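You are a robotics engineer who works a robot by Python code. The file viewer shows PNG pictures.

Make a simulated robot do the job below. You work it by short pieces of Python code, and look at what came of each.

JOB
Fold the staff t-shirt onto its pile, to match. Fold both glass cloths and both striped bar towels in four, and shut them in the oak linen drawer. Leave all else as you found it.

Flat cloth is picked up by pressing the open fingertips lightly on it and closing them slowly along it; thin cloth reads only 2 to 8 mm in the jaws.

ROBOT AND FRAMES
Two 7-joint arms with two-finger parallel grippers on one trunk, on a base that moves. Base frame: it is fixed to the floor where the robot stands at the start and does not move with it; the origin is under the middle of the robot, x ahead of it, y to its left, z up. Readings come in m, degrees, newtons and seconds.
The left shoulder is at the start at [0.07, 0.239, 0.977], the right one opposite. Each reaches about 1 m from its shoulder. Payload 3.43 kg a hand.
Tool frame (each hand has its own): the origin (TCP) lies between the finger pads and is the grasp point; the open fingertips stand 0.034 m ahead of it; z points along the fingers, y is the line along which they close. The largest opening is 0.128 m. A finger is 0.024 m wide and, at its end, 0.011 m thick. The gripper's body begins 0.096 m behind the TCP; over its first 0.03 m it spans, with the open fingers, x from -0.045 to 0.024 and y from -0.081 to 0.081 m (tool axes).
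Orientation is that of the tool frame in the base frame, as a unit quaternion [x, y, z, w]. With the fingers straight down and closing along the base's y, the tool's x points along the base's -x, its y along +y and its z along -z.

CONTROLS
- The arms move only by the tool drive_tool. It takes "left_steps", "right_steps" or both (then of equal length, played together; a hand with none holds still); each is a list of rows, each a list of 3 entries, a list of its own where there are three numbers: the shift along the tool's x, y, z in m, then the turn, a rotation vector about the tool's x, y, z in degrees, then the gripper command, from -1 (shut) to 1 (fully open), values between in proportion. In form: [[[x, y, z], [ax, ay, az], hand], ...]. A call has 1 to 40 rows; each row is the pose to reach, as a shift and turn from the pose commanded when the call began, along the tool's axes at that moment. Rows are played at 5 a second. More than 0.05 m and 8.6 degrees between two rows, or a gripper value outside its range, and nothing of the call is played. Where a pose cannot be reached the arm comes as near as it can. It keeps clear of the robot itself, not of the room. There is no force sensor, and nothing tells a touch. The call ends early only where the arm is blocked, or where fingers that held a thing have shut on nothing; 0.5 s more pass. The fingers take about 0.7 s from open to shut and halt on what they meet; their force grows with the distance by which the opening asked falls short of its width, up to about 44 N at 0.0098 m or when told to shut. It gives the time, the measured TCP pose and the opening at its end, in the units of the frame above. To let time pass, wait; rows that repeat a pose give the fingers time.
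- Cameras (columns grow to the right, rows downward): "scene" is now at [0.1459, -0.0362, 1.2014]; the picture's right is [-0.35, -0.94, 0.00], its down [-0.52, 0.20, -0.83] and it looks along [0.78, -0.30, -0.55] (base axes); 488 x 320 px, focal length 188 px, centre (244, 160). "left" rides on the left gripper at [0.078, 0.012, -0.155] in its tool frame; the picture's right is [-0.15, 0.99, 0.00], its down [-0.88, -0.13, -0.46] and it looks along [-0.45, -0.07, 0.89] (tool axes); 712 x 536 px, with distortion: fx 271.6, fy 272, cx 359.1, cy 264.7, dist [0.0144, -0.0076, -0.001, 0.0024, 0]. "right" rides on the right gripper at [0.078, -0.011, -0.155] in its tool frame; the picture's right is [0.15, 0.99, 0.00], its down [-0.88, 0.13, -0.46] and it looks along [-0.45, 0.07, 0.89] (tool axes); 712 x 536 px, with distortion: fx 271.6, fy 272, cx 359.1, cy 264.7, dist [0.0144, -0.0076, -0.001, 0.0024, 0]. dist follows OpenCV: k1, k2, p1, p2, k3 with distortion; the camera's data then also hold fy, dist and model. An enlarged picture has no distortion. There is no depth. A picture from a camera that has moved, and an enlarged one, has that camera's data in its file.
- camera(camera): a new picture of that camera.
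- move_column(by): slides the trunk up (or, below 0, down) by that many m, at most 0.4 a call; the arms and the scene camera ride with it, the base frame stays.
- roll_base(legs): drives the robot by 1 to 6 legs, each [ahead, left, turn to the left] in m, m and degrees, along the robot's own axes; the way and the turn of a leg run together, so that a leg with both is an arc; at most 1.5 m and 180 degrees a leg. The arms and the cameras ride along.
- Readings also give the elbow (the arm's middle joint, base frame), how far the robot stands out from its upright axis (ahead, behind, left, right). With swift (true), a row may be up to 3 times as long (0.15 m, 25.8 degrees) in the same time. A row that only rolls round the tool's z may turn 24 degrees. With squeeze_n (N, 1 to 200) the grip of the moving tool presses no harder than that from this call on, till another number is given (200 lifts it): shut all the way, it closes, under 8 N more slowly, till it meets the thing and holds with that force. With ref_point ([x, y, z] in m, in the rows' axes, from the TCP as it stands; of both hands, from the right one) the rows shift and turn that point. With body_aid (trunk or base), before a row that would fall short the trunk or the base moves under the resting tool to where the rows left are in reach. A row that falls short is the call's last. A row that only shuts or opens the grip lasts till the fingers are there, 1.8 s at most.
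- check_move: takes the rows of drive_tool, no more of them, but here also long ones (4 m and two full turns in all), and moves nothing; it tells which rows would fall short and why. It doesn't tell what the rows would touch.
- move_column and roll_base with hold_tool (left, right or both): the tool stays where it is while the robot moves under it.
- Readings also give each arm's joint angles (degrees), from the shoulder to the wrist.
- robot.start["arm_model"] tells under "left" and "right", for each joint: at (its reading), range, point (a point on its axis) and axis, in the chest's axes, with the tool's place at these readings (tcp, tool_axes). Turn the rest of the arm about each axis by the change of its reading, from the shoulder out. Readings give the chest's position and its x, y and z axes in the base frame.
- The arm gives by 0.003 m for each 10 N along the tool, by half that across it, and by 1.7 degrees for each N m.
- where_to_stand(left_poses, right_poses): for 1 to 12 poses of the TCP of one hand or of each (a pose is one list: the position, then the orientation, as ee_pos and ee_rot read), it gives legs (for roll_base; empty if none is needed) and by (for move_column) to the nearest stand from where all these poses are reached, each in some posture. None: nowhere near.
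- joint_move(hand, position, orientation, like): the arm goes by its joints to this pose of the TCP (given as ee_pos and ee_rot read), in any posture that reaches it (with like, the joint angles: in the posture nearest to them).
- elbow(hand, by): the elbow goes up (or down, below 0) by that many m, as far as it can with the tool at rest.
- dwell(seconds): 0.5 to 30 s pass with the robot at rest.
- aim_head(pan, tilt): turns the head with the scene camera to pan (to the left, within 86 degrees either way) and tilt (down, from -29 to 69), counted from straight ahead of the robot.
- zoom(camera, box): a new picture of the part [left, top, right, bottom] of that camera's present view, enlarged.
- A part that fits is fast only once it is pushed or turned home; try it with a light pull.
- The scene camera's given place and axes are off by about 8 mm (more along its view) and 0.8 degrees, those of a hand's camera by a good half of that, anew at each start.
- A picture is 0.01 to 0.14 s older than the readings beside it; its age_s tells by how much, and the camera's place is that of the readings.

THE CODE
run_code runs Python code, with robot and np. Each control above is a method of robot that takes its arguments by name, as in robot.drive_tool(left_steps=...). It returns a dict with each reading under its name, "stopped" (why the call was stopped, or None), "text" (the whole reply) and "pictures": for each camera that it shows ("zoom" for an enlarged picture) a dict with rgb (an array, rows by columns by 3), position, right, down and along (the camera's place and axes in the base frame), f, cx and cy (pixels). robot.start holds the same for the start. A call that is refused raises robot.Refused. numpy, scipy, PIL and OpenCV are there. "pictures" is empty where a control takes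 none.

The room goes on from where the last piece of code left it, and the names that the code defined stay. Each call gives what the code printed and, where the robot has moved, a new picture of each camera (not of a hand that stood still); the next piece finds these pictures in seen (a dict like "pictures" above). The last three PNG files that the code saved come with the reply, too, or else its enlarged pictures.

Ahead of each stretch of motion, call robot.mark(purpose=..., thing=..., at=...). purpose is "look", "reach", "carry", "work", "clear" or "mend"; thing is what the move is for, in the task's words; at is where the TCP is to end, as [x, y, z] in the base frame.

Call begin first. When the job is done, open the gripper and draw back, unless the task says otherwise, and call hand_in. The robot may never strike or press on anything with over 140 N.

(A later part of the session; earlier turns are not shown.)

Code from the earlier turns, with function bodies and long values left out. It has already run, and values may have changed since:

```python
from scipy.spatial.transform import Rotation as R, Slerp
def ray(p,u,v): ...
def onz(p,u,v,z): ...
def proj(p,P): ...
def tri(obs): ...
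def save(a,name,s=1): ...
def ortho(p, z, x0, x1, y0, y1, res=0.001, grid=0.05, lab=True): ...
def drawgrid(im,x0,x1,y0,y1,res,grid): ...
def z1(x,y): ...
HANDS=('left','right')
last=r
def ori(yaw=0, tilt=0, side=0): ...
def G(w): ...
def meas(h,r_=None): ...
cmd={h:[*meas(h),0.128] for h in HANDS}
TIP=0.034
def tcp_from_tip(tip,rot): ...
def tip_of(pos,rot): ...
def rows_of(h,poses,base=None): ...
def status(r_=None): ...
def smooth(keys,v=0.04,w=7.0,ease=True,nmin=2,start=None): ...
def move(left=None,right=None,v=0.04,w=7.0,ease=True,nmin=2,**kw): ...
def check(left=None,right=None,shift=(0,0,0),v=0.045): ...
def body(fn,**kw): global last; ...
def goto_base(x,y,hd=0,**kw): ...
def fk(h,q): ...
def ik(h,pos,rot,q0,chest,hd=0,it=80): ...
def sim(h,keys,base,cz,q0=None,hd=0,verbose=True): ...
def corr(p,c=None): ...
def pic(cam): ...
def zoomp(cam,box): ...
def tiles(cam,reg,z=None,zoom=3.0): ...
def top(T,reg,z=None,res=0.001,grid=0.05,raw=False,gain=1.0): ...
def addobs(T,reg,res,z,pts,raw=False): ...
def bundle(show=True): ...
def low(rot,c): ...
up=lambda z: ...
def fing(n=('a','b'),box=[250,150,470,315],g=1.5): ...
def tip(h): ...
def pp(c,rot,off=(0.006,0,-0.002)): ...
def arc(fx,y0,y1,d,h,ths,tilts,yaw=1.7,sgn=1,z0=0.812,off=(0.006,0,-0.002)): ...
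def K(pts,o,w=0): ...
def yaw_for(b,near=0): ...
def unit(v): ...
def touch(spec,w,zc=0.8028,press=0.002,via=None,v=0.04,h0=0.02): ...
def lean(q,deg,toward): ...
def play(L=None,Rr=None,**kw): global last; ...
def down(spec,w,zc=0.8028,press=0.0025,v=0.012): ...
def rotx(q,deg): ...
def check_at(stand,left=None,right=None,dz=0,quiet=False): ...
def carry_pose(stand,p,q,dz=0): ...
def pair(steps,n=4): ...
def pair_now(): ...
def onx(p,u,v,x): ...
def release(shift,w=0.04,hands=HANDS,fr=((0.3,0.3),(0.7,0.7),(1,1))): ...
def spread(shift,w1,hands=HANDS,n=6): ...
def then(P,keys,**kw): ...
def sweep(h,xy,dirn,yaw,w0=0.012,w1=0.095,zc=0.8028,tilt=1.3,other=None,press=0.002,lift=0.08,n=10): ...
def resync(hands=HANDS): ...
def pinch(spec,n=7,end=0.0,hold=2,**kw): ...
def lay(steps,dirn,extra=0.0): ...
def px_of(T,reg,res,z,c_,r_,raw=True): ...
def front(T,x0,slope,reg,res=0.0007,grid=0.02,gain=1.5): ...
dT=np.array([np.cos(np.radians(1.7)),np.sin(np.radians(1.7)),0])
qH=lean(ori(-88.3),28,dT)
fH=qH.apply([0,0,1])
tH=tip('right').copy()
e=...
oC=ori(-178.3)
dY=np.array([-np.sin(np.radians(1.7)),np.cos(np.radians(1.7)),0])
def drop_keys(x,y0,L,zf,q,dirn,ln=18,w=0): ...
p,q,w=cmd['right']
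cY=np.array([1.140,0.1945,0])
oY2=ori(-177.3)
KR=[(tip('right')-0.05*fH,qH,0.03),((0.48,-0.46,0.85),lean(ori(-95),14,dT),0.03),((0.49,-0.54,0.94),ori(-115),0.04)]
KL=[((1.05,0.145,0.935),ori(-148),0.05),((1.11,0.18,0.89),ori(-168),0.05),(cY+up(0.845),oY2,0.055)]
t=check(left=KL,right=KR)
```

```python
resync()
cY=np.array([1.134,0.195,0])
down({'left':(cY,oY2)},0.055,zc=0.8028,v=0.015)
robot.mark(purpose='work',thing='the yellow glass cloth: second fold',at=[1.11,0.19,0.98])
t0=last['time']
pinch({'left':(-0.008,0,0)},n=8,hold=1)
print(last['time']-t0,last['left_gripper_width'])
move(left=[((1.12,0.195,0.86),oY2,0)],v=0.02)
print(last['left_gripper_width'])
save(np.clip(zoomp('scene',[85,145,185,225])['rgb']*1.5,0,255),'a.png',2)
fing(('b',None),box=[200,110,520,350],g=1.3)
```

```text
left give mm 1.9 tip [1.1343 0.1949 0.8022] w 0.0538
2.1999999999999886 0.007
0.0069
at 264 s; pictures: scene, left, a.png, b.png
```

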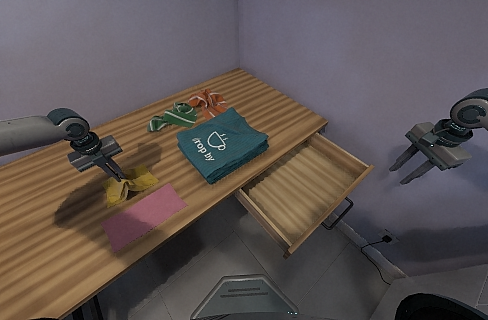

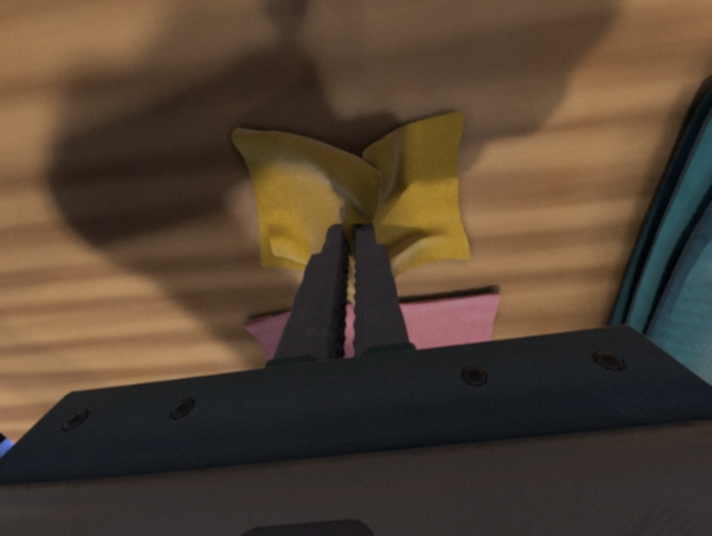

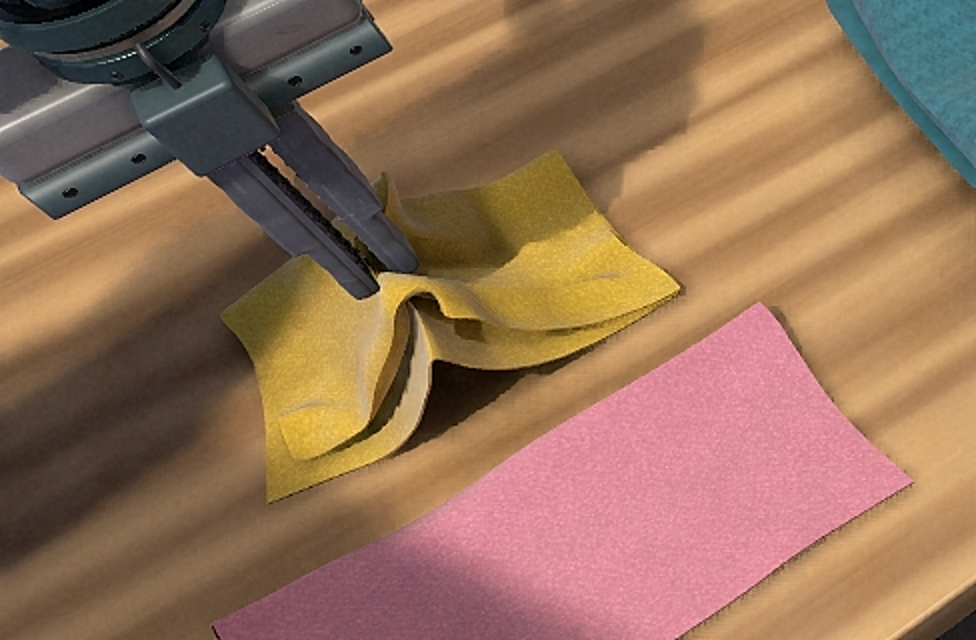

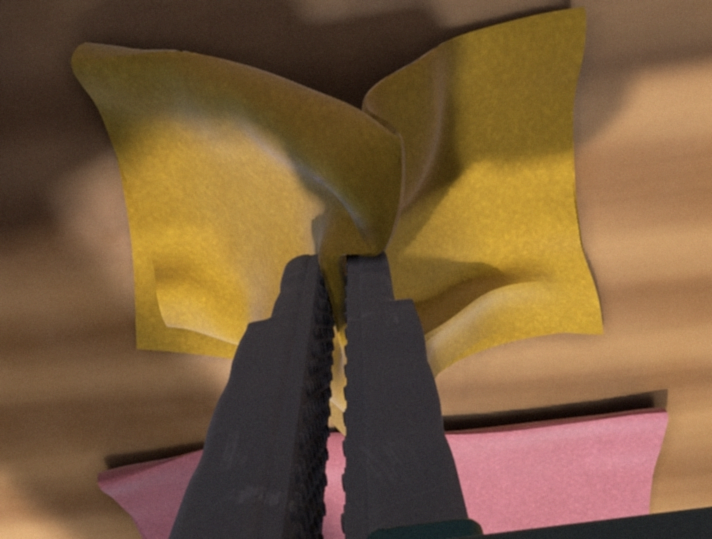

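```python
move(left=[((1.11,0.19,0.92),oY2,0),((1.07,0.15,0.965),oY2,0)],v=0.025)
status()
S_=pic('scene'); u,v=proj(corr(S_),tip('left')-up(0.05))[0]
save(np.clip(zoomp('scene',[u-45,v-35,u+45,v+35])['rgb']*1.5,0,255),'a.png',2)
fing(('b',None),box=[250,140,450,290],g=1.3)
```

```text
left tip [1.0702 0.1496 0.9647] meas-cmd mm [ 0.3 -0.6 -0.3] rot err 0.5 w 0.0069 J [96.7, 63.1, -105.2, 113.5, 89.2, -80.6, -91.8] elb [1.008, 0.479, 1.293]
right tip [ 0.4865 -0.5411  0.9357] meas-cmd mm [ 0.1  0.  -0.6] rot err 0.1 w 0.0398 J [68.6, 84.4, -77.8, 113.4, -95.3, 81.9, -70.7] elb [0.154, -0.473, 1.255]
t 266.2 base [0.4206, 0.1499, -35.2] chest [0.4229, 0.1471, 1.2754] stopped None
at 267 s; pictures: scene, left, a.png, b.png
```

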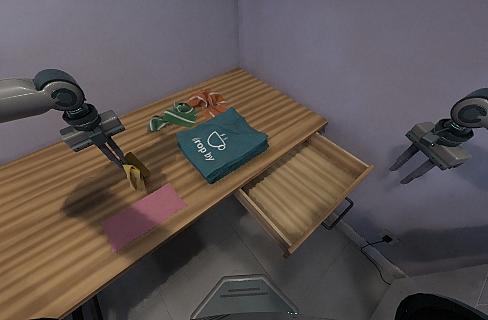

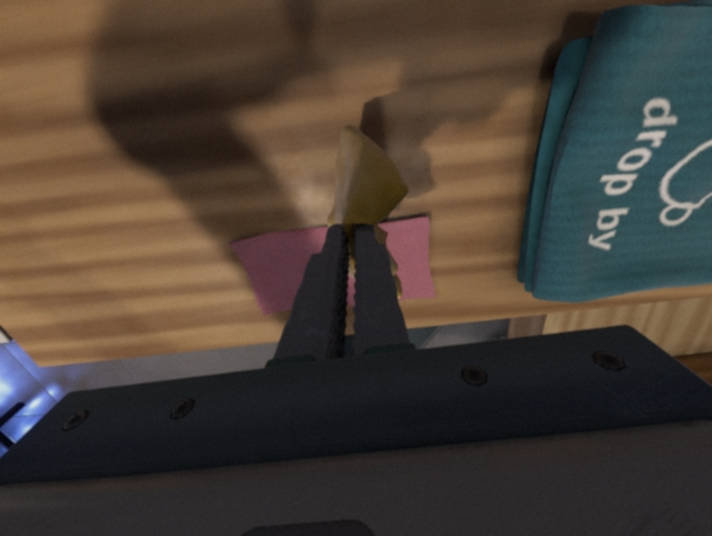

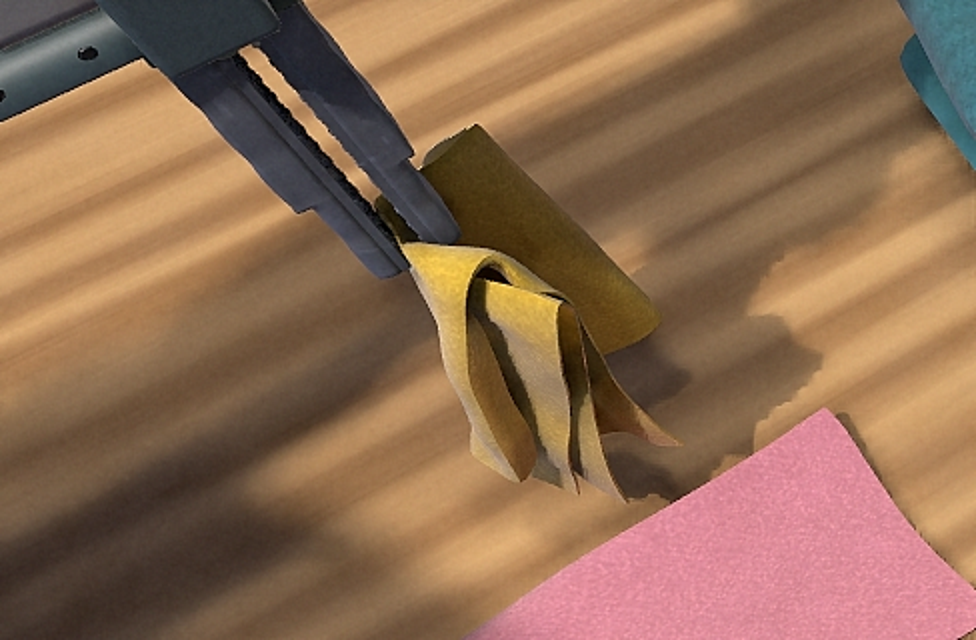

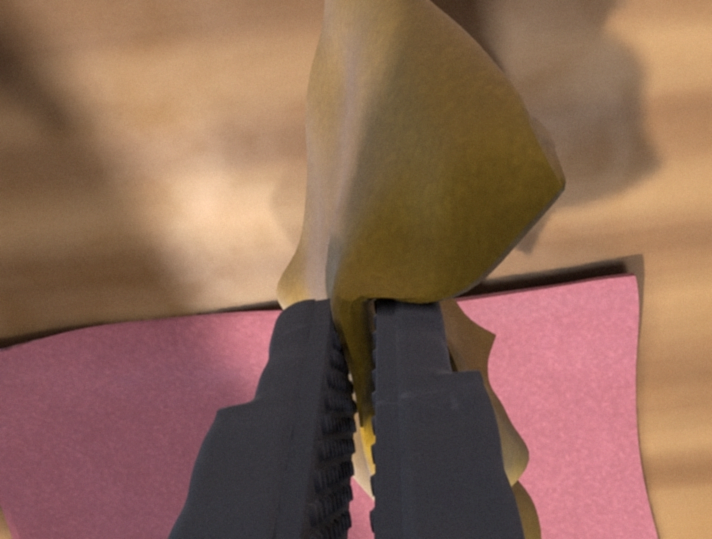

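```python
robot.mark(purpose='carry',thing='the yellow glass cloth: into the oak linen drawer',at=[0.775,-0.21,0.715])
K_=[((0.90,0.0,0.985),oC,0),((0.79,-0.2,0.96),oC,0),((0.778,-0.345,0.86),oC,0),((0.777,-0.345,0.805),oC,0),((0.776,-0.325,0.778),oC,0)]
K2=[((0.775,-0.275,0.728),lean(oC,10,-dY),0),((0.773,-0.222,0.686),lean(oC,21,-dY),0)]
t=check(left=K_+K2)
if 'every row' in t:
    move(left=K_[:4],v=0.04)
    move(left=K_[4:]+K2,v=0.016)
    status()
    RD=(0.66,0.9,-0.42,-0.12)
    save(np.hstack([top(tiles('scene',RD,z=0.67,zoom=4),RD,z=0.672,res=0.0005,grid=0.02,gain=1.6),top(tiles('right',RD,z=0.67,zoom=3),RD,z=0.672,res=0.0005,grid=0.02,gain=1.6)]),'a.png')
    fing(('b',None),box=[230,110,520,330],g=1.5)
```

```text
every row is in reach
left tip [ 0.7732 -0.2234  0.6858] meas-cmd mm [ 0.4 -1.5 -0.1] rot err 0.6 w 0.0069 J [66.3, 9.2, -115.3, 95.4, 42.8, -51.9, -35.2] elb [0.954, 0.115, 1.0921]
right tip [ 0.4862 -0.5416  0.9354] meas-cmd mm [-0.2 -0.5 -0.9] rot err 0.1 w 0.0398 J [68.5, 84.4, -77.9, 113.6, -95.4, 81.9, -70.5] elb [0.154, -0.473, 1.256]
t 274.8 base [0.4206, 0.1499, -35.2] chest [0.4223, 0.1453, 1.2764] stopped None
at 275 s; pictures: scene, left, a.png, b.png
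```

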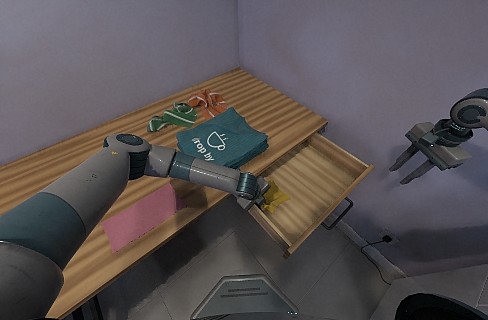

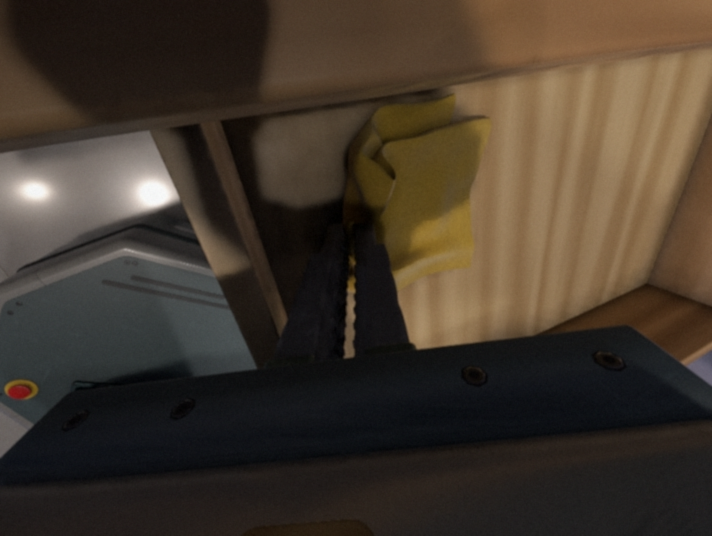

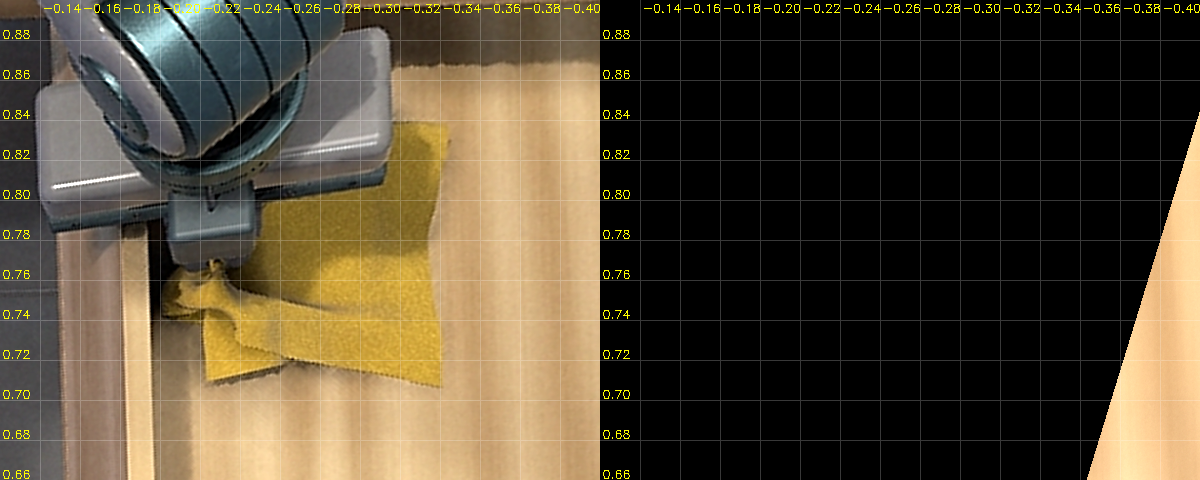

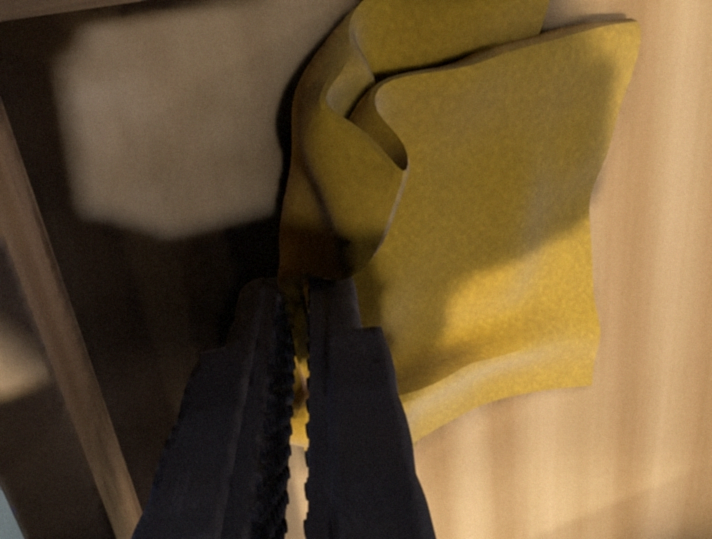

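```python
import inspect,time
status()
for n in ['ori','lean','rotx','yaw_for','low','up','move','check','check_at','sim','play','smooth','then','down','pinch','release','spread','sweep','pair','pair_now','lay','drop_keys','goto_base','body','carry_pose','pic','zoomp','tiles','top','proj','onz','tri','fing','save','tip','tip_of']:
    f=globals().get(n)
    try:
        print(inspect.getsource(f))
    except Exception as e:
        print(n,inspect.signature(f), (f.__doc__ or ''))
```

```text
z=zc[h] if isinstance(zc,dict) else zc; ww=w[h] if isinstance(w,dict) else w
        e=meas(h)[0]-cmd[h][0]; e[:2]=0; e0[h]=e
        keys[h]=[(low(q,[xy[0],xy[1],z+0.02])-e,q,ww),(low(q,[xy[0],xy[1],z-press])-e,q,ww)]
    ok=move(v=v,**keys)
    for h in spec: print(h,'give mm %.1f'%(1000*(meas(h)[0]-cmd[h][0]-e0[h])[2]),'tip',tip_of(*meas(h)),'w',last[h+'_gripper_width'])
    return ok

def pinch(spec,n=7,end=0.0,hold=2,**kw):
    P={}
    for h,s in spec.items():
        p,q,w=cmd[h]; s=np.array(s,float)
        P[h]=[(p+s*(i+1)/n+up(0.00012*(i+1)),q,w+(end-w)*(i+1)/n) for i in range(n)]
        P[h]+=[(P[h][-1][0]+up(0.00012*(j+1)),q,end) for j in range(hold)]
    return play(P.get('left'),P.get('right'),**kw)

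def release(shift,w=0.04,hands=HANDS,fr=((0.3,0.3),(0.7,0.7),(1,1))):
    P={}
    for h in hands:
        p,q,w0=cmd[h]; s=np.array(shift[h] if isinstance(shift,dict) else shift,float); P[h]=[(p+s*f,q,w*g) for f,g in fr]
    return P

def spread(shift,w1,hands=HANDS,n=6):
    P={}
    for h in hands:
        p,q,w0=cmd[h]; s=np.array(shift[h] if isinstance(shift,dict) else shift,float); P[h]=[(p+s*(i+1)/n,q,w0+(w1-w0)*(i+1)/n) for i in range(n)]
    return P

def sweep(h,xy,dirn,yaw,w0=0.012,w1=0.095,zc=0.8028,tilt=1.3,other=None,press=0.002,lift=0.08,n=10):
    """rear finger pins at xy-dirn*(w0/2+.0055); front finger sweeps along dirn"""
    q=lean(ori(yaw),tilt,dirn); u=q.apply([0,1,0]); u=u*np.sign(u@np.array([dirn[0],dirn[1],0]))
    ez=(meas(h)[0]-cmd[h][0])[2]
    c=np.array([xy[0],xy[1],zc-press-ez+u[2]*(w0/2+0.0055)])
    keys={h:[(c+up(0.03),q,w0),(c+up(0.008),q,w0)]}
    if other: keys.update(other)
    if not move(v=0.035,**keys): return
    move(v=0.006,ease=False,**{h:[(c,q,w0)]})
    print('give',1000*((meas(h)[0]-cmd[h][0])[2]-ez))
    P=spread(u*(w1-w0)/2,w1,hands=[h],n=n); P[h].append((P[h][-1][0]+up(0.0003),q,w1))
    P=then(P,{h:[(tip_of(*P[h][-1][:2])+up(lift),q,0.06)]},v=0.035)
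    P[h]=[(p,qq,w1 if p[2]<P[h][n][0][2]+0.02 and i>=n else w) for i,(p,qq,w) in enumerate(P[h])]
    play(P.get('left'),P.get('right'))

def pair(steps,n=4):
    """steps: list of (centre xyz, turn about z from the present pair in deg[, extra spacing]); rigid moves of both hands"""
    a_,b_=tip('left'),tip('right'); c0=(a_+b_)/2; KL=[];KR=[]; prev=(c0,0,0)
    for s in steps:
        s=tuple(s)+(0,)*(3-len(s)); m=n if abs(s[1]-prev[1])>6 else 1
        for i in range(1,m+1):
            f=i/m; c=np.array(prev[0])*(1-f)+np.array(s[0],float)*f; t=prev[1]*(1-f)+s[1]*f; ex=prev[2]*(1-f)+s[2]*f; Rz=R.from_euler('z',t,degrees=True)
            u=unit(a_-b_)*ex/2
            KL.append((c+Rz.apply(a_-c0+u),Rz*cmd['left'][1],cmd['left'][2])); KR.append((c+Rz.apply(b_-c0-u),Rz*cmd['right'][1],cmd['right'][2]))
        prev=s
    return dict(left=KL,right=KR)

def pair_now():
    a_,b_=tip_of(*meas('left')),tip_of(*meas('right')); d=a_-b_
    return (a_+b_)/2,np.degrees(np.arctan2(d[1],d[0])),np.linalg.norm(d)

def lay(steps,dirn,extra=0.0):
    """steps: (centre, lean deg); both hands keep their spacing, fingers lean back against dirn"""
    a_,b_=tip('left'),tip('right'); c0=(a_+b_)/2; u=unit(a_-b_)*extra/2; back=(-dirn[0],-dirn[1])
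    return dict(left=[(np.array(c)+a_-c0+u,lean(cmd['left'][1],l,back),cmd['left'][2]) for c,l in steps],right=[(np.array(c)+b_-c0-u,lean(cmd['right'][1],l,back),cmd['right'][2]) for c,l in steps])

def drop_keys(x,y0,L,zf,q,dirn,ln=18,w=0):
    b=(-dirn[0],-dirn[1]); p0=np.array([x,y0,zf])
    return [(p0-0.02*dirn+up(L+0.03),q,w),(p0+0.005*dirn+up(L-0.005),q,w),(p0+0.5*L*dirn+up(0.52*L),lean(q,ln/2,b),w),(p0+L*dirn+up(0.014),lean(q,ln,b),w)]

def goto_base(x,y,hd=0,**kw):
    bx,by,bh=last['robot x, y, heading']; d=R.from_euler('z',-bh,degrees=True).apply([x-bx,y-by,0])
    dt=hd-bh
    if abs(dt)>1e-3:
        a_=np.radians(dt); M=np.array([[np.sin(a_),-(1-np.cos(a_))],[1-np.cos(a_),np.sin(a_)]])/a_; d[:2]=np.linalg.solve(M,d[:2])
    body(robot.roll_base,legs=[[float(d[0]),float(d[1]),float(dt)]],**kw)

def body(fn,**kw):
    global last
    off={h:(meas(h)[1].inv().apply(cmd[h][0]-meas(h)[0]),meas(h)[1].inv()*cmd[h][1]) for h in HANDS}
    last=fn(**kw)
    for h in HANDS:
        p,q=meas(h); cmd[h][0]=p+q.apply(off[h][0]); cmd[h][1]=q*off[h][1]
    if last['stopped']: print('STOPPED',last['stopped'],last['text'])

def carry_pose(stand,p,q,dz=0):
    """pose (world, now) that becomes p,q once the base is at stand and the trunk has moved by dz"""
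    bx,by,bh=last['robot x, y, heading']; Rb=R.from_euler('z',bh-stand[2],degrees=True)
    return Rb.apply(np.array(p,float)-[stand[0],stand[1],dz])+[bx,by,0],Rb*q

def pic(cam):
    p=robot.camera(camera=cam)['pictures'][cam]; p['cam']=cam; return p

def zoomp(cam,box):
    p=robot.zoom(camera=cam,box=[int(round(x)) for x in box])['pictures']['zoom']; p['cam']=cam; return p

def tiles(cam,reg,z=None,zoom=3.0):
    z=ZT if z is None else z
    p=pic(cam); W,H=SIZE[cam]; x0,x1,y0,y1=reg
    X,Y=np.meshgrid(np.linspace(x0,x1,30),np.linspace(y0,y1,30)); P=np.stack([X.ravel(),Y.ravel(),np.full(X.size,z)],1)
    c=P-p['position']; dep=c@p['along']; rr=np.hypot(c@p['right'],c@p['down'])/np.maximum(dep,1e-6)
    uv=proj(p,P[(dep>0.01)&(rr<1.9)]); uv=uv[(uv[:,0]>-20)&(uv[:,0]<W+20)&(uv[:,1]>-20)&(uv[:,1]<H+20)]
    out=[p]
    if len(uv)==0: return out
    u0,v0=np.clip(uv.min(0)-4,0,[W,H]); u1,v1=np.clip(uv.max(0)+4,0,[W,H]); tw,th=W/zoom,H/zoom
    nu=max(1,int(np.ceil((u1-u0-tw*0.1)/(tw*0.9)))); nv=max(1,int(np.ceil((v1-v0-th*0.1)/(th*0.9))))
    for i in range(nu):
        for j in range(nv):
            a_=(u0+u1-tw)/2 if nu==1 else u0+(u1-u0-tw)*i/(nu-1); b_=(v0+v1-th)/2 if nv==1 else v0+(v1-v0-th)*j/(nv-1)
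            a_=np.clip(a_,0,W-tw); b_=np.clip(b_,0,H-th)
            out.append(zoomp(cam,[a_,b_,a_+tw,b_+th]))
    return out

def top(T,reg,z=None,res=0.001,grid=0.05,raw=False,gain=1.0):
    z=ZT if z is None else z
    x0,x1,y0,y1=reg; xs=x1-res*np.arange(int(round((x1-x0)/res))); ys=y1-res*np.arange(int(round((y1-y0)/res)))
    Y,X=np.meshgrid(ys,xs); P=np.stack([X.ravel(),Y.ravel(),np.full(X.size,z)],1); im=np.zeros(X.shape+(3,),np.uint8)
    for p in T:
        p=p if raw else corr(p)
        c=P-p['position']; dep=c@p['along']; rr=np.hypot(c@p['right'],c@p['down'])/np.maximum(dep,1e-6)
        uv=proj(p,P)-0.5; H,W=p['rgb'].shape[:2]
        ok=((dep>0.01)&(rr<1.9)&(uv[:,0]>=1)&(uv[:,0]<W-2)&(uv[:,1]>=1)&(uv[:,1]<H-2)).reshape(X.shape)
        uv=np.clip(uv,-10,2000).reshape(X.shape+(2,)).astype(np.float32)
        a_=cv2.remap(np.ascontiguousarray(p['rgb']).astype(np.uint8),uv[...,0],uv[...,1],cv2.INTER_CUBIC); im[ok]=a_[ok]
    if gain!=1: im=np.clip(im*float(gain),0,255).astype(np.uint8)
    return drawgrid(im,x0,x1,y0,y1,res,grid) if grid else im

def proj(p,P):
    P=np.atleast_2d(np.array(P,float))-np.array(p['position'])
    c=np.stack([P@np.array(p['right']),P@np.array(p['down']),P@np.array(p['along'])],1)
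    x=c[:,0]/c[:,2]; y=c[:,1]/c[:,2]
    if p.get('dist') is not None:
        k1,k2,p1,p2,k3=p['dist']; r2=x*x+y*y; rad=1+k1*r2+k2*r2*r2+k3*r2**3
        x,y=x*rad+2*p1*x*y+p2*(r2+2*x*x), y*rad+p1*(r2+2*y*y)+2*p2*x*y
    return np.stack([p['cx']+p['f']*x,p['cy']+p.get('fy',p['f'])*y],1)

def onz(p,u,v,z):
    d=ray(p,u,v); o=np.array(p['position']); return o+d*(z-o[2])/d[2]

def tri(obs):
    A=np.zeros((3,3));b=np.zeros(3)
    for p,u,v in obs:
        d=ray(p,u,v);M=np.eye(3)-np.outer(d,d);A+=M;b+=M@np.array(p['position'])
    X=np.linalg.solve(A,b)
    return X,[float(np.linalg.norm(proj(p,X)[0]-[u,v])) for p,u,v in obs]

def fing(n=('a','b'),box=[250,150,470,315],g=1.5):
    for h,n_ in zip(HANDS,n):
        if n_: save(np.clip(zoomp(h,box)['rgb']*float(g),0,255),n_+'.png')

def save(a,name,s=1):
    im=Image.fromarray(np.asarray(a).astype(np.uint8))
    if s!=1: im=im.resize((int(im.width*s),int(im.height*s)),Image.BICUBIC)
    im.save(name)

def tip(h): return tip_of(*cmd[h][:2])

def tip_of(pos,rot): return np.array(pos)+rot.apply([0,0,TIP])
at 275 s; pictures: none, as the robot has not moved
```

```python
status()
```

```text
left tip [ 0.7732 -0.2234  0.6858] meas-cmd mm [ 0.4 -1.5 -0.1] rot err 0.6 w 0.0069 J [66.3, 9.2, -115.3, 95.4, 42.8, -51.9, -35.2] elb [0.954, 0.115, 1.0921]
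right tip [ 0.4862 -0.5416  0.9354] meas-cmd mm [-0.2 -0.5 -0.9] rot err 0.1 w 0.0398 J [68.5, 84.4, -77.9, 113.6, -95.4, 81.9, -70.5] elb [0.154, -0.473, 1.256]
t 274.8 base [0.4206, 0.1499, -35.2] chest [0.4223, 0.1453, 1.2764] stopped None
at 275 s; pictures: none, as the robot has not moved
```

```python
save(pic('scene')['rgb'],'a.png',2); save(pic('left')['rgb'],'b.png',1.3); save(pic('right')['rgb'],'c.png',1.3)
```

```text
at 275 s; pictures: a.png, b.png, c.png
```

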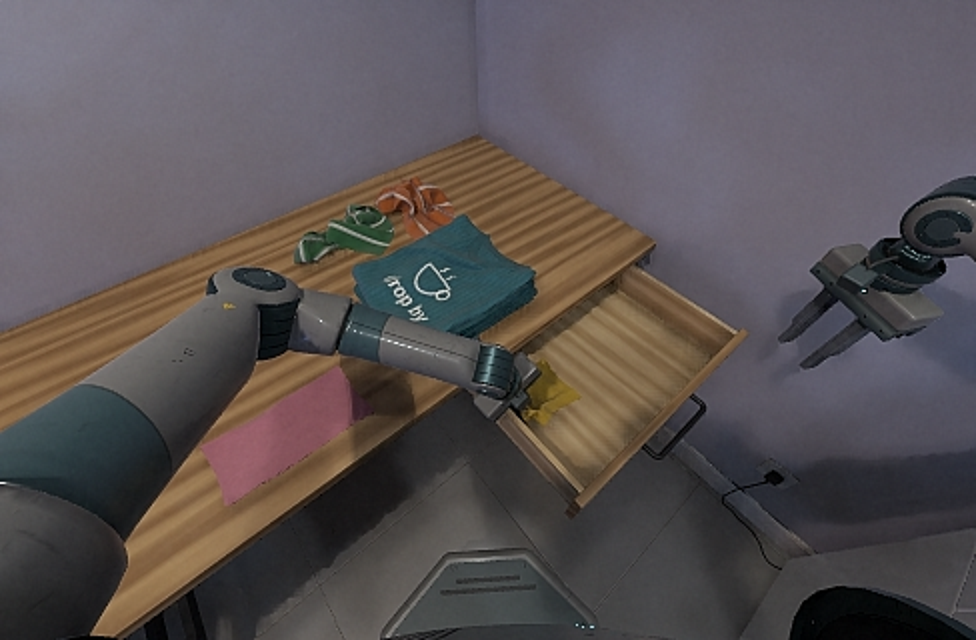

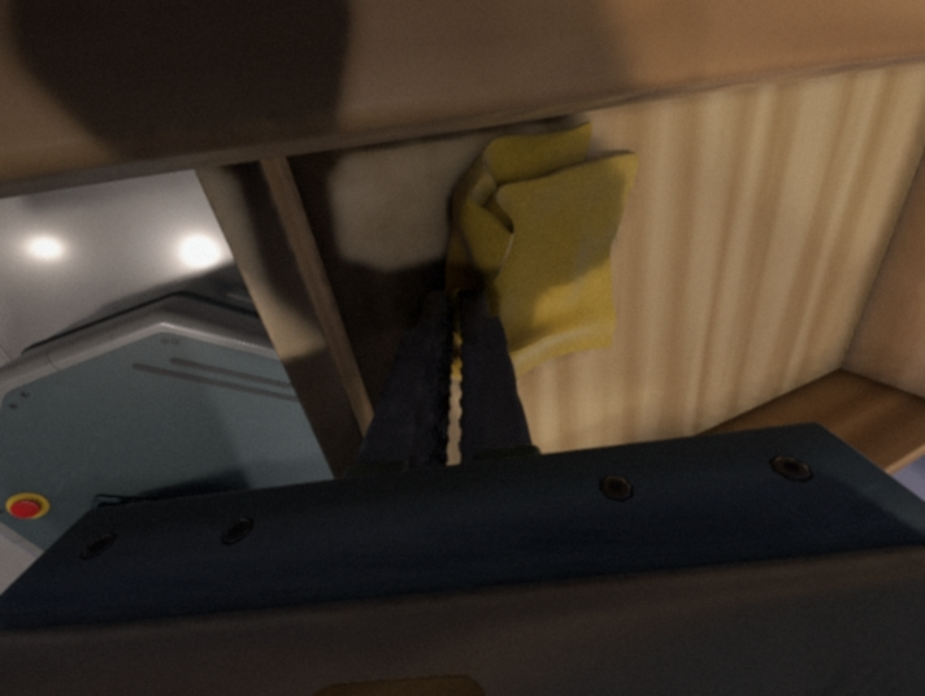

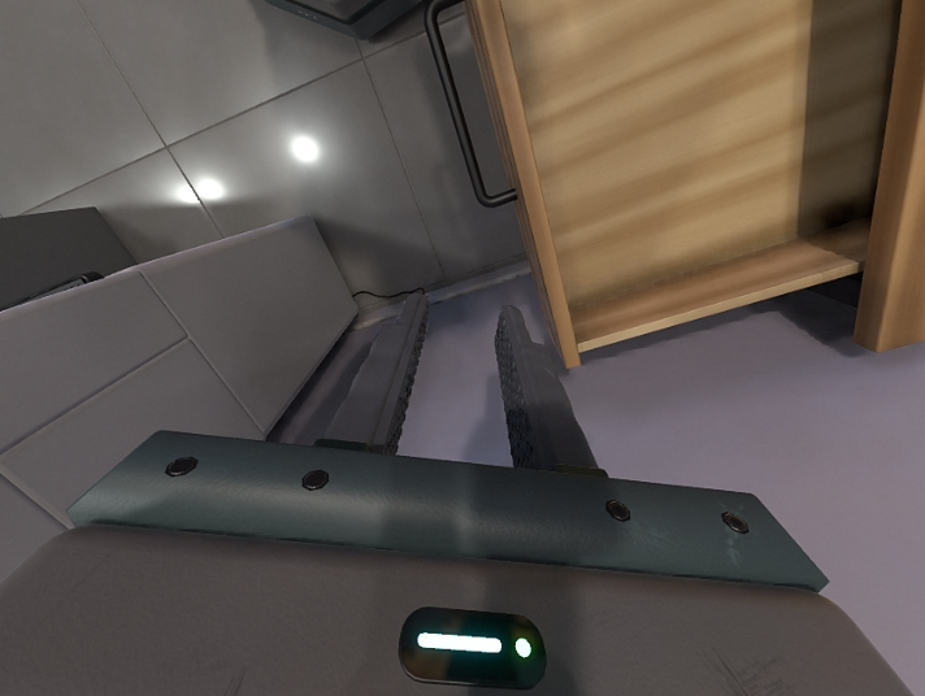

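```python
p=pic('scene'); uv=proj(corr(p),[[0.775,-0.28,0.67]])[0]; print(uv)
z=zoomp('scene',[uv[0]-40,uv[1]-26,uv[0]+40,uv[1]+26]); save(np.clip(z['rgb']*1.6,0,255),'a.png',2)
z=zoomp('left',[290,80,530,300]); save(np.clip(z['rgb']*1.7,0,255),'b.png',1.4)
```

```text
[271.0542 195.6787]
at 275 s; pictures: a.png, b.png
```

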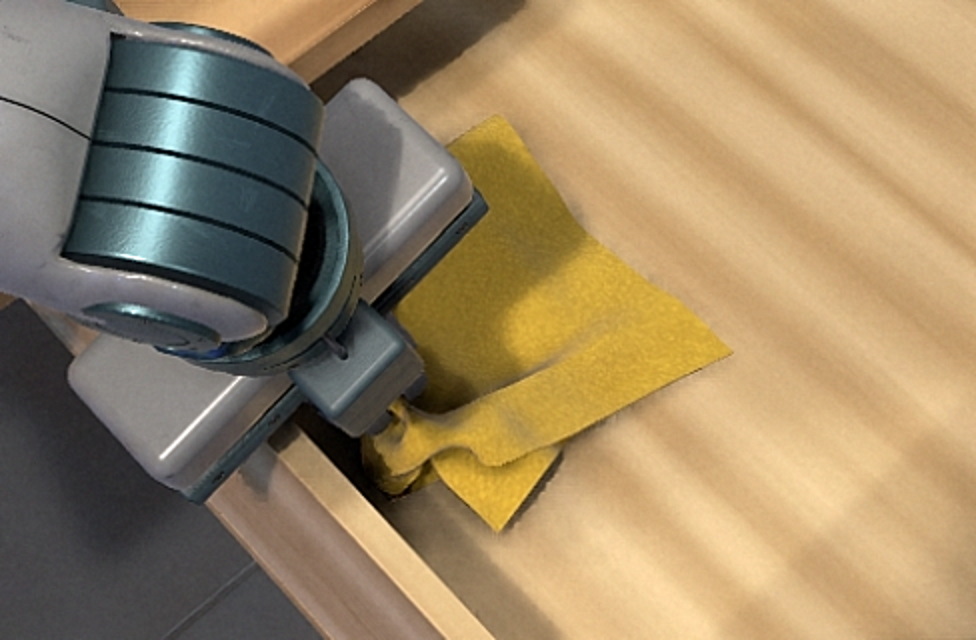

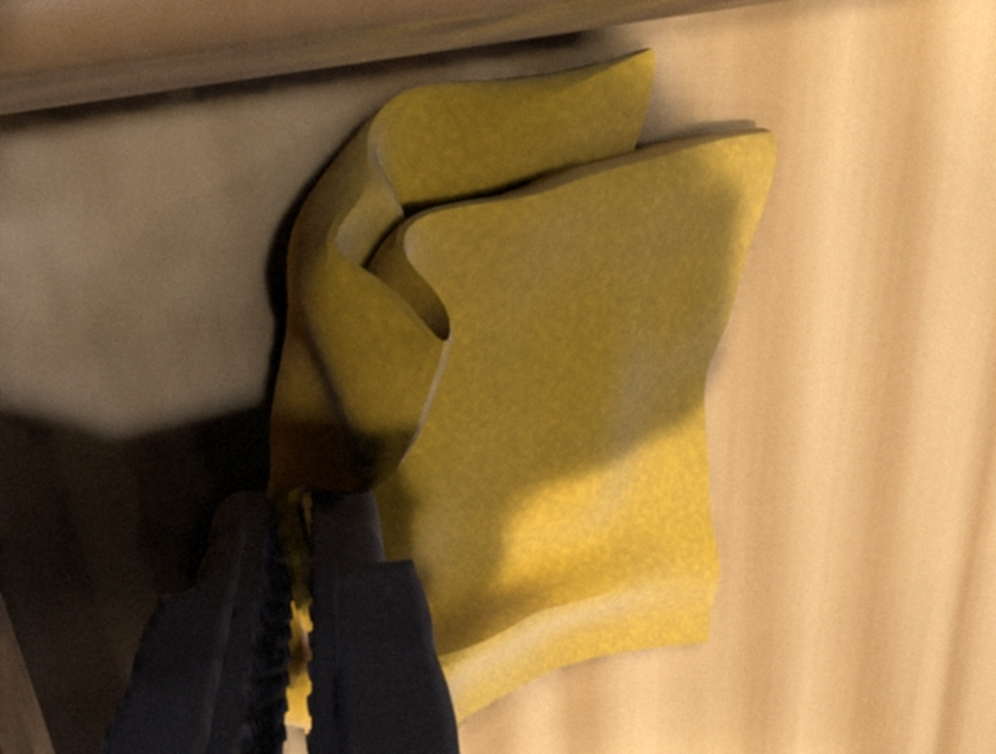

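```python
for h in HANDS:
    print(h,[j['range'] for j in robot.start['arm_model'][h]['joints']] if 'joints' in robot.start['arm_model'][h] else robot.start['arm_model'][h])
print({k:v for k,v in last.items() if 'stand' in k})
print(cmd['left'][1].as_quat(), TIP)
```

```text
left {'at': [99.13, 20.64, -85.97, 92.47, 98.76, -96.76, 72.7], 'range': [[-66.0, 170.0], [-23.0, 147.0], [-147.0, 147.0], [2.0, 144.0], [-164.0, 164.0], [-115.0, 115.0], [-172.0, 172.0]], 'point': [[0.0664, 0.1646, 0.0004], [0.0664, 0.2407, 0.0003], [0.185, 0.286, 0.0198], [0.4729, 0.3613, 0.0694], [0.5353, 0.2695, 0.0875], [0.6029, 0.0526, 0.1153], [0.6033, 0.0525, 0.0603]], 'axis': [[0.0, -1.0, 0.0013], [-0.1624, 0.0013, 0.9867], [-0.9234, -0.3527, -0.1515], [0.1865, -0.0671, -0.9802], [-0.2955, 0.9477, -0.121], [-0.9544, -0.2983, -0.0059], [-0.0066, 0.0014, 1.0]], 'slides': [False, False, False, False, False, False, False], 'tcp': [0.6045, 0.0522, -0.1207], 'tool_axes': [[-1.0, -0.0009, -0.0066], [-0.0009, 1.0, -0.0014], [0.0066, -0.0014, -1.0]]}
right {'at': [119.49, 70.53, -95.43, 134.54, -67.34, 98.86, -114.66], 'range': [[-66.0, 170.0], [-23.0, 147.0], [-147.0, 147.0], [2.0, 144.0], [-164.0, 164.0], [-115.0, 115.0], [-172.0, 172.0]], 'point': [[0.0663, -0.162, 0.0008], [0.0663, -0.2382, 0.0009], [0.1036, -0.3593, 0.0223], [0.2185, -0.6311, 0.0847], [0.2893, -0.5487, 0.1141], [0.3835, -0.3432, 0.1498], [0.3839, -0.3433, 0.0948]], 'axis': [[0.0, -1.0, 0.0013], [0.4956, -0.0011, -0.8686], [0.2895, -0.9426, 0.1664], [-0.4158, 0.0327, 0.9089], [0.4115, 0.898, 0.1559], [-0.9086, 0.4175, -0.0068], [0.007, -0.0011, -1.0]], 'slides': [False, False, False, False, False, False, False], 'tcp': [0.3851, -0.3434, -0.0862], 'tool_axes': [[-1.0, 0.0003, -0.007], [0.0004, 1.0, -0.0011], [0.007, -0.0011, -1.0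]]}
{'stands out': [0.55, 0.3, 0.35, 0.74]}
[0.9831 0.0146 0.0027 0.1822] 0.034
at 275 s; pictures: none, as the robot has not moved
```

```python
dX=np.array([np.cos(np.radians(1.7)),np.sin(np.radians(1.7)),0]); dY=np.array([-dX[1],dX[0],0])
def nf(c,sp=0.098,aL=12,aR=18,yR=1.7,ln=0,back=(0,-1),turn=0):
    Rz=R.from_euler('z',turn,degrees=True); c=np.array(c,float)
    qL=Rz*lean(ori(-178.3),aL,-dX); qR=Rz*lean(ori(yR),aR,dX)
    if ln: qL=lean(qL,ln,back); qR=lean(qR,ln,back)
    return (c+Rz.apply(dX)*sp/2,qL),(c-Rz.apply(dX)*sp/2,qR)
for st in [(0.5,0.45,-35),(0.55,0.45,-45),(0.5,0.3,-20),(0.5,0.3,-30),(0.5,0.45,-20)]:
  for yR,aR in [(1.7,18),(-178.3,25)]:
    a,b=nf((0.965,0.188,0.803),aR=aR,yR=yR)
    for dz in (0,):
        print(st,yR,dz,check_at(st,[a],[b],dz=dz,quiet=True)[:330])
```

```text
(0.5, 0.45, -35) 1.7 0 every row is in reach
(0.5, 0.45, -35) -178.3 0 every row is in reach
(0.55, 0.45, -45) 1.7 0 every row is in reach
(0.55, 0.45, -45) -178.3 0 every row is in reach
(0.5, 0.3, -20) 1.7 0 every row is in reach
(0.5, 0.3, -20) -178.3 0 every row is in reach
(0.5, 0.3, -30) 1.7 0 every row is in reach
(0.5, 0.3, -30) -178.3 0 every row is in reach
(0.5, 0.45, -20) 1.7 0 every row is in reach
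(0.5, 0.45, -20) -178.3 0 every row is in reach
at 275 s; pictures: scene
```

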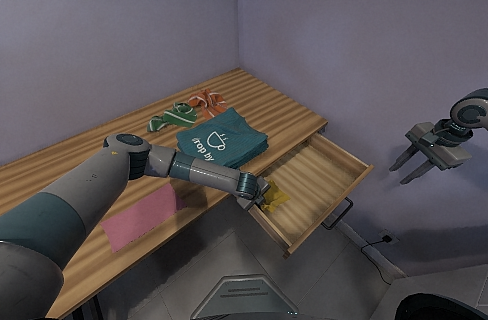

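```python
for st in [(0.42,0.15,-35),(0.45,0.15,-50),(0.5,0.15,-60),(0.5,0.2,-45),(0.5,0.1,-70)]:
  for yR,aR in [(1.7,18),(-178.3,25)]:
    out=[]
    for name,c,ln,back in [('pink',(0.965,0.188,0.803),0,(0,-1)),('up',(0.70,-0.40,0.83),0,(0,-1)),('low+y',(0.70,-0.27,0.682),30,(0,-1)),('low-y',(0.70,-0.34,0.682),30,(0,1)),('far+y',(0.70,-0.44,0.682),30,(0,-1)),('far-y',(0.70,-0.55,0.682),30,(0,1))]:
        a,b=nf(c,aR=aR,yR=yR,ln=ln,back=back)
        t=check_at(st,[a],[b],dz=0,quiet=True); out.append(name+':'+('ok' if 'every row' in t else 'NO('+t[:60].replace('\n',' ')+')'))
    print(st,yR,out)
```

```text
(0.42, 0.15, -35) 1.7 ['pink:ok', 'up:ok', 'low+y:ok', 'low-y:NO(left hand would fall short: row 1 (row 1: joint 2 at its end)', 'far+y:NO(right hand would fall short: row 1 (row 1: joint 3, 5 at its)', 'far-y:NO(left hand would fall short: row 1 (row 1: joint 2 at its end)']
(0.42, 0.15, -35) -178.3 ['pink:ok', 'up:ok', 'low+y:NO(right hand would fall short: row 1 (row 1: joint 5 at its en)', 'low-y:NO(left hand would fall short: row 1 (row 1: the arm would meet)', 'far+y:NO(right hand would fall short: row 1 (row 1: joint 5 at its en)', 'far-y:NO(left hand would fall short: row 1 (row 1: joint 2 at its end)']
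(0.45, 0.15, -50) 1.7 ['pink:NO(right hand would fall short: row 1 (row 1: joint 4 at its en)', 'up:ok', 'low+y:ok', 'low-y:NO(left hand would fall short: row 1 (row 1: joint 2 at its end)', 'far+y:NO(right hand would fall short: row 1 (row 1: joint 5 at its en)', 'far-y:NO(left hand would fall short: row 1 (row 1: joint 2 at its end)']
(0.45, 0.15, -50) -178.3 ['pink:NO(right hand would fall short: row 1 (row 1: the arm would mee)', 'up:ok', 'low+y:NO(right hand would fall short: row 1 (row 1: joint 5 at its en)', 'low-y:NO(left hand would fall short: row 1 (row 1: the arm is stretch)', 'far+y:NO(right hand would fall short: row 1 (row 1: joint 5 at its en)', 'far-y:NO(left hand would fall short: row 1 (row 1: joint 2 at its end)']
(0.5, 0.15, -60) 1.7 ['pink:NO(right hand would fall short: row 1 (row 1: joint 4 at its en)', 'up:ok', 'low+y:NO(right hand would fall short: row 1 (row 1: joint 3, 5 at its)', 'low-y:NO(right hand would fall short: row 1 (row 1: joint 7 at its en)', 'far+y:NO(right hand would fall short: row 1 (row 1: joint 5 at its en)', 'far-y:NO(left hand would fall short: row 1 (row 1: joint 2 at its end)']
(0.5, 0.15, -60) -178.3 ['pink:NO(right hand would fall short: row 1 (row 1: joint 4 at its en)', 'up:ok', 'low+y:NO(right hand would fall short: row 1 (row 1: joint 5 at its en)', 'low-y:ok', 'far+y:NO(right hand would fall short: row 1 (row 1: joint 5 at its en)', 'far-y:NO(left hand would fall short: row 1 (row 1: the arm is stretch)']
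(0.5, 0.2, -45) 1.7 ['pink:ok', 'up:ok', 'low+y:NO(right hand would fall short: row 1 (row 1: joint 3, 5 at its)', 'low-y:NO(left hand would fall short: row 1 (row 1: joint 2 at its end)', 'far+y:NO(right hand would fall short: row 1 (row 1: joint 5 at its en)', 'far-y:NO(left hand would fall short: row 1 (row 1: joint 2 at its end)']
(0.5, 0.2, -45) -178.3 ['pink:ok', 'up:ok', 'low+y:NO(right hand would fall short: row 1 (row 1: joint 5 at its en)', 'low-y:NO(left hand would fall short: row 1 (row 1: joint 2 at its end)', 'far+y:NO(right hand would fall short: row 1 (row 1: joint 5 at its en)', 'far-y:NO(left hand would fall short: row 1 (row 1: the arm would meet)']
(0.5, 0.1, -70) 1.7 ['pink:NO(right hand would fall short: row 1 (row 1: joint 4 at its en)', 'up:ok', 'low+y:ok', 'low-y:NO(right hand would fall short: row 1 (row 1: joint 7 at its en)', 'far+y:ok', 'far-y:NO(left hand would fall short: row 1 (row 1: the arm is stretch)']
(0.5, 0.1, -70) -178.3 ['pink:NO(right hand would fall short: row 1 (row 1: joint 4 at its en)', 'up:ok', 'low+y:NO(right hand would fall short: row 1 (row 1: joint 5 at its en)', 'low-y:ok', 'far+y:NO(right hand would fall short: row 1 (row 1: joint 5 at its en)', 'far-y:NO(left hand would fall short: row 1 (row 1: the arm is stretch)']
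at 275 s; pictures: scene
```

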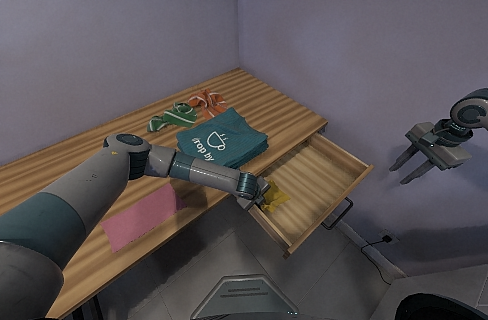

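```python
oC=ori(-178.3)
K=[((0.765,-0.25,0.74),lean(oC,10,-dY),0),((0.76,-0.25,0.87),oC,0),((0.78,-0.12,0.985),oC,0),((0.90,0.22,1.0),ori(-165),0),((1.0,0.48,0.985),ori(-150),0)]
t=check(left=K)
if 'every row' in t:
    robot.mark(purpose='mend',thing='yellow glass cloth',at=[1.0,0.48,1.019])
    move(left=K,v=0.04)
    body(robot.aim_head,pan=52,tilt=42)
    status()
    p=pic('scene'); uv=proj(corr(p),[[1.0,0.48,0.91]])[0]; print(uv)
    z=zoomp('scene',[uv[0]-60,uv[1]-40,uv[0]+60,uv[1]+40]); save(np.clip(z['rgb']*1.5,0,255),'a.png',2)
    save(np.clip(zoomp('left',[240,140,480,320])['rgb']*1.6,0,255),'b.png')
```

```text
left hand would fall short: row 4, 5 (row 4: joint 4 at its end (1 is at the shoulder); short by 0.1 m and 3.0 degrees; another posture of the arm reaches the last pose; with body_aid the robot looks for a place from which the rows are in reach)
at 275 s; pictures: scene
```

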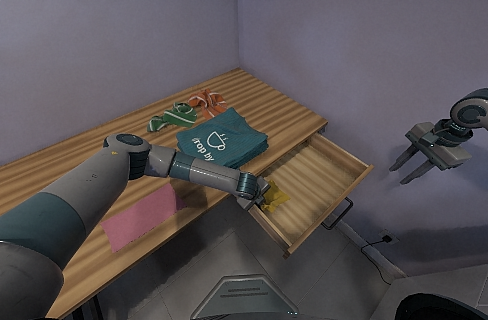

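```python
K=[((0.765,-0.25,0.74),lean(oC,10,-dY),0),((0.76,-0.25,0.87),oC,0),((0.80,-0.14,1.02),oC,0),((0.93,0.02,1.03),ori(-170),0),((1.05,0.25,1.0),ori(-160),0),((1.06,0.48,0.985),ori(-150),0)]
t=check(left=K)
if 'every row' in t:
    robot.mark(purpose='mend',thing='yellow glass cloth',at=[1.06,0.48,1.019])
    move(left=K,v=0.04)
    body(robot.aim_head,pan=52,tilt=42)
    status()
    p=pic('scene'); uv=proj(corr(p),[[1.06,0.48,0.91]])[0]; print(uv)
    z=zoomp('scene',[uv[0]-45,uv[1]-30,uv[0]+45,uv[1]+30]); save(np.clip(z['rgb']*1.5,0,255),'a.png',2)
    save(np.clip(zoomp('left',[240,140,480,320])['rgb']*1.6,0,255),'b.png')
```

```text
every row is in reach
left tip [1.0599 0.479  0.9852] meas-cmd mm [ 0.1 -0.8  0. ] rot err 0.6 w 0.0034 J [101.8, 104.6, -102.0, 114.1, 87.0, -91.1, -104.6] elb [0.7979, 0.693, 1.254]
right tip [ 0.4868 -0.5405  0.9358] meas-cmd mm [ 0.5  0.7 -0.5] rot err 0.2 w 0.0398 J [68.5, 84.2, -77.9, 113.2, -95.4, 81.8, -70.8] elb [0.155, -0.474, 1.255]
t 283.7 base [0.4206, 0.1499, -35.2] chest [0.4223, 0.1488, 1.276] stopped None
[204.9675 167.6281]
at 284 s; pictures: scene, left, a.png, b.png
```

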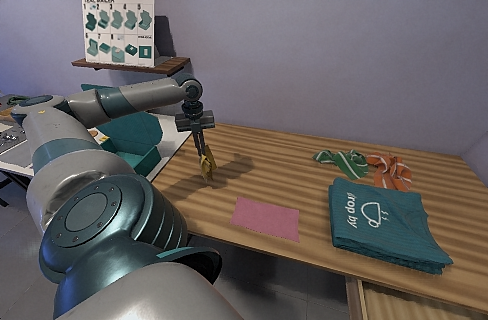

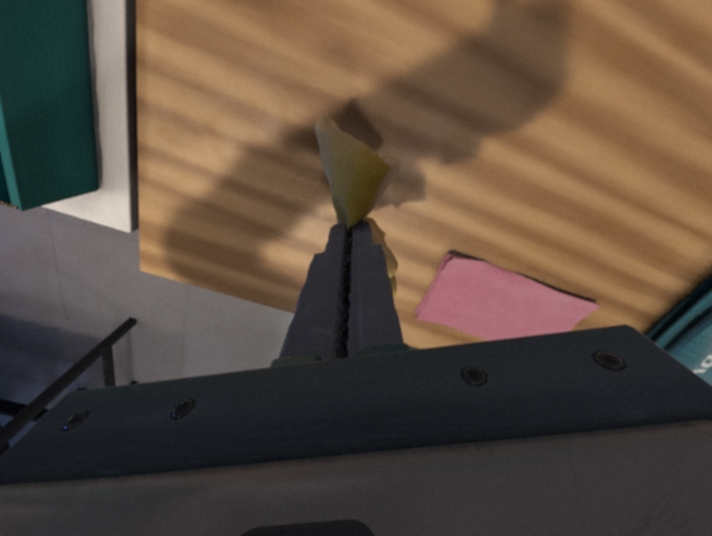

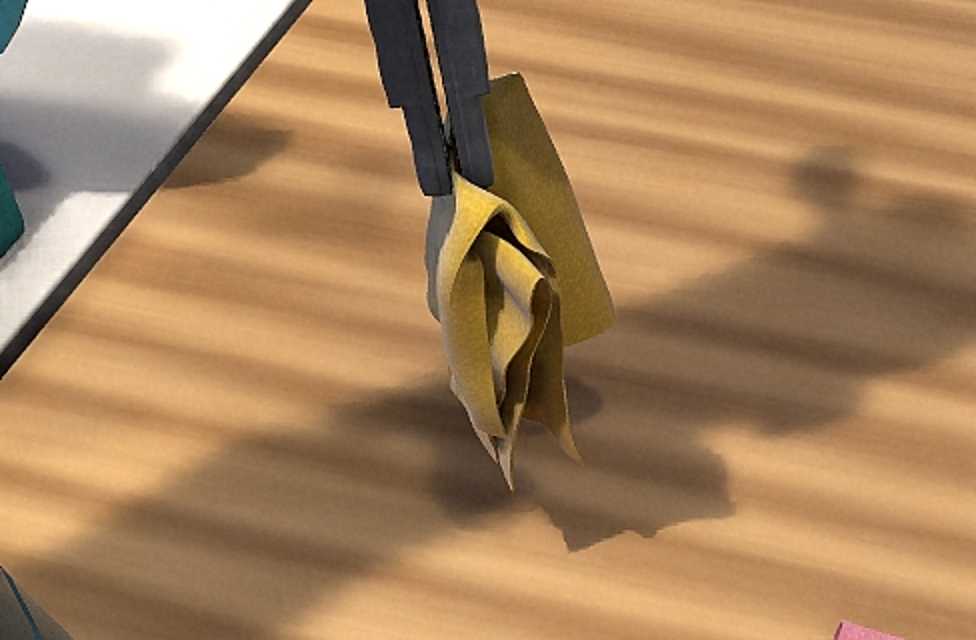

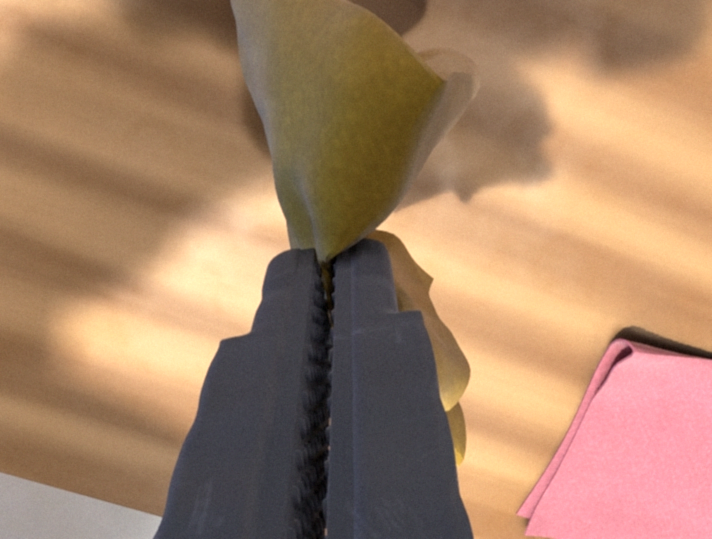

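```python
reg=(0.86,1.08,0.02,0.36)
T=tiles('scene',reg,z=0.803,zoom=5); save(top(T,reg,z=0.803,res=0.0004,grid=0.02,gain=1.4),'a.png')
T2=tiles('left',reg,z=0.803,zoom=4); save(top(T2,reg,z=0.803,res=0.0004,grid=0.02,gain=1.4),'b.png')
qY=ori(-170)
K=[((1.08,0.375,0.975),qY,0),((1.08,0.385,0.935),qY,0),((1.072,0.45,0.87),lean(qY,15,-dY),0),((1.062,0.52,0.815),lean(qY,32,-dY),0)]
check(left=K)
```

```text
every row is in reach
at 284 s; pictures: scene, a.png, b.png
```

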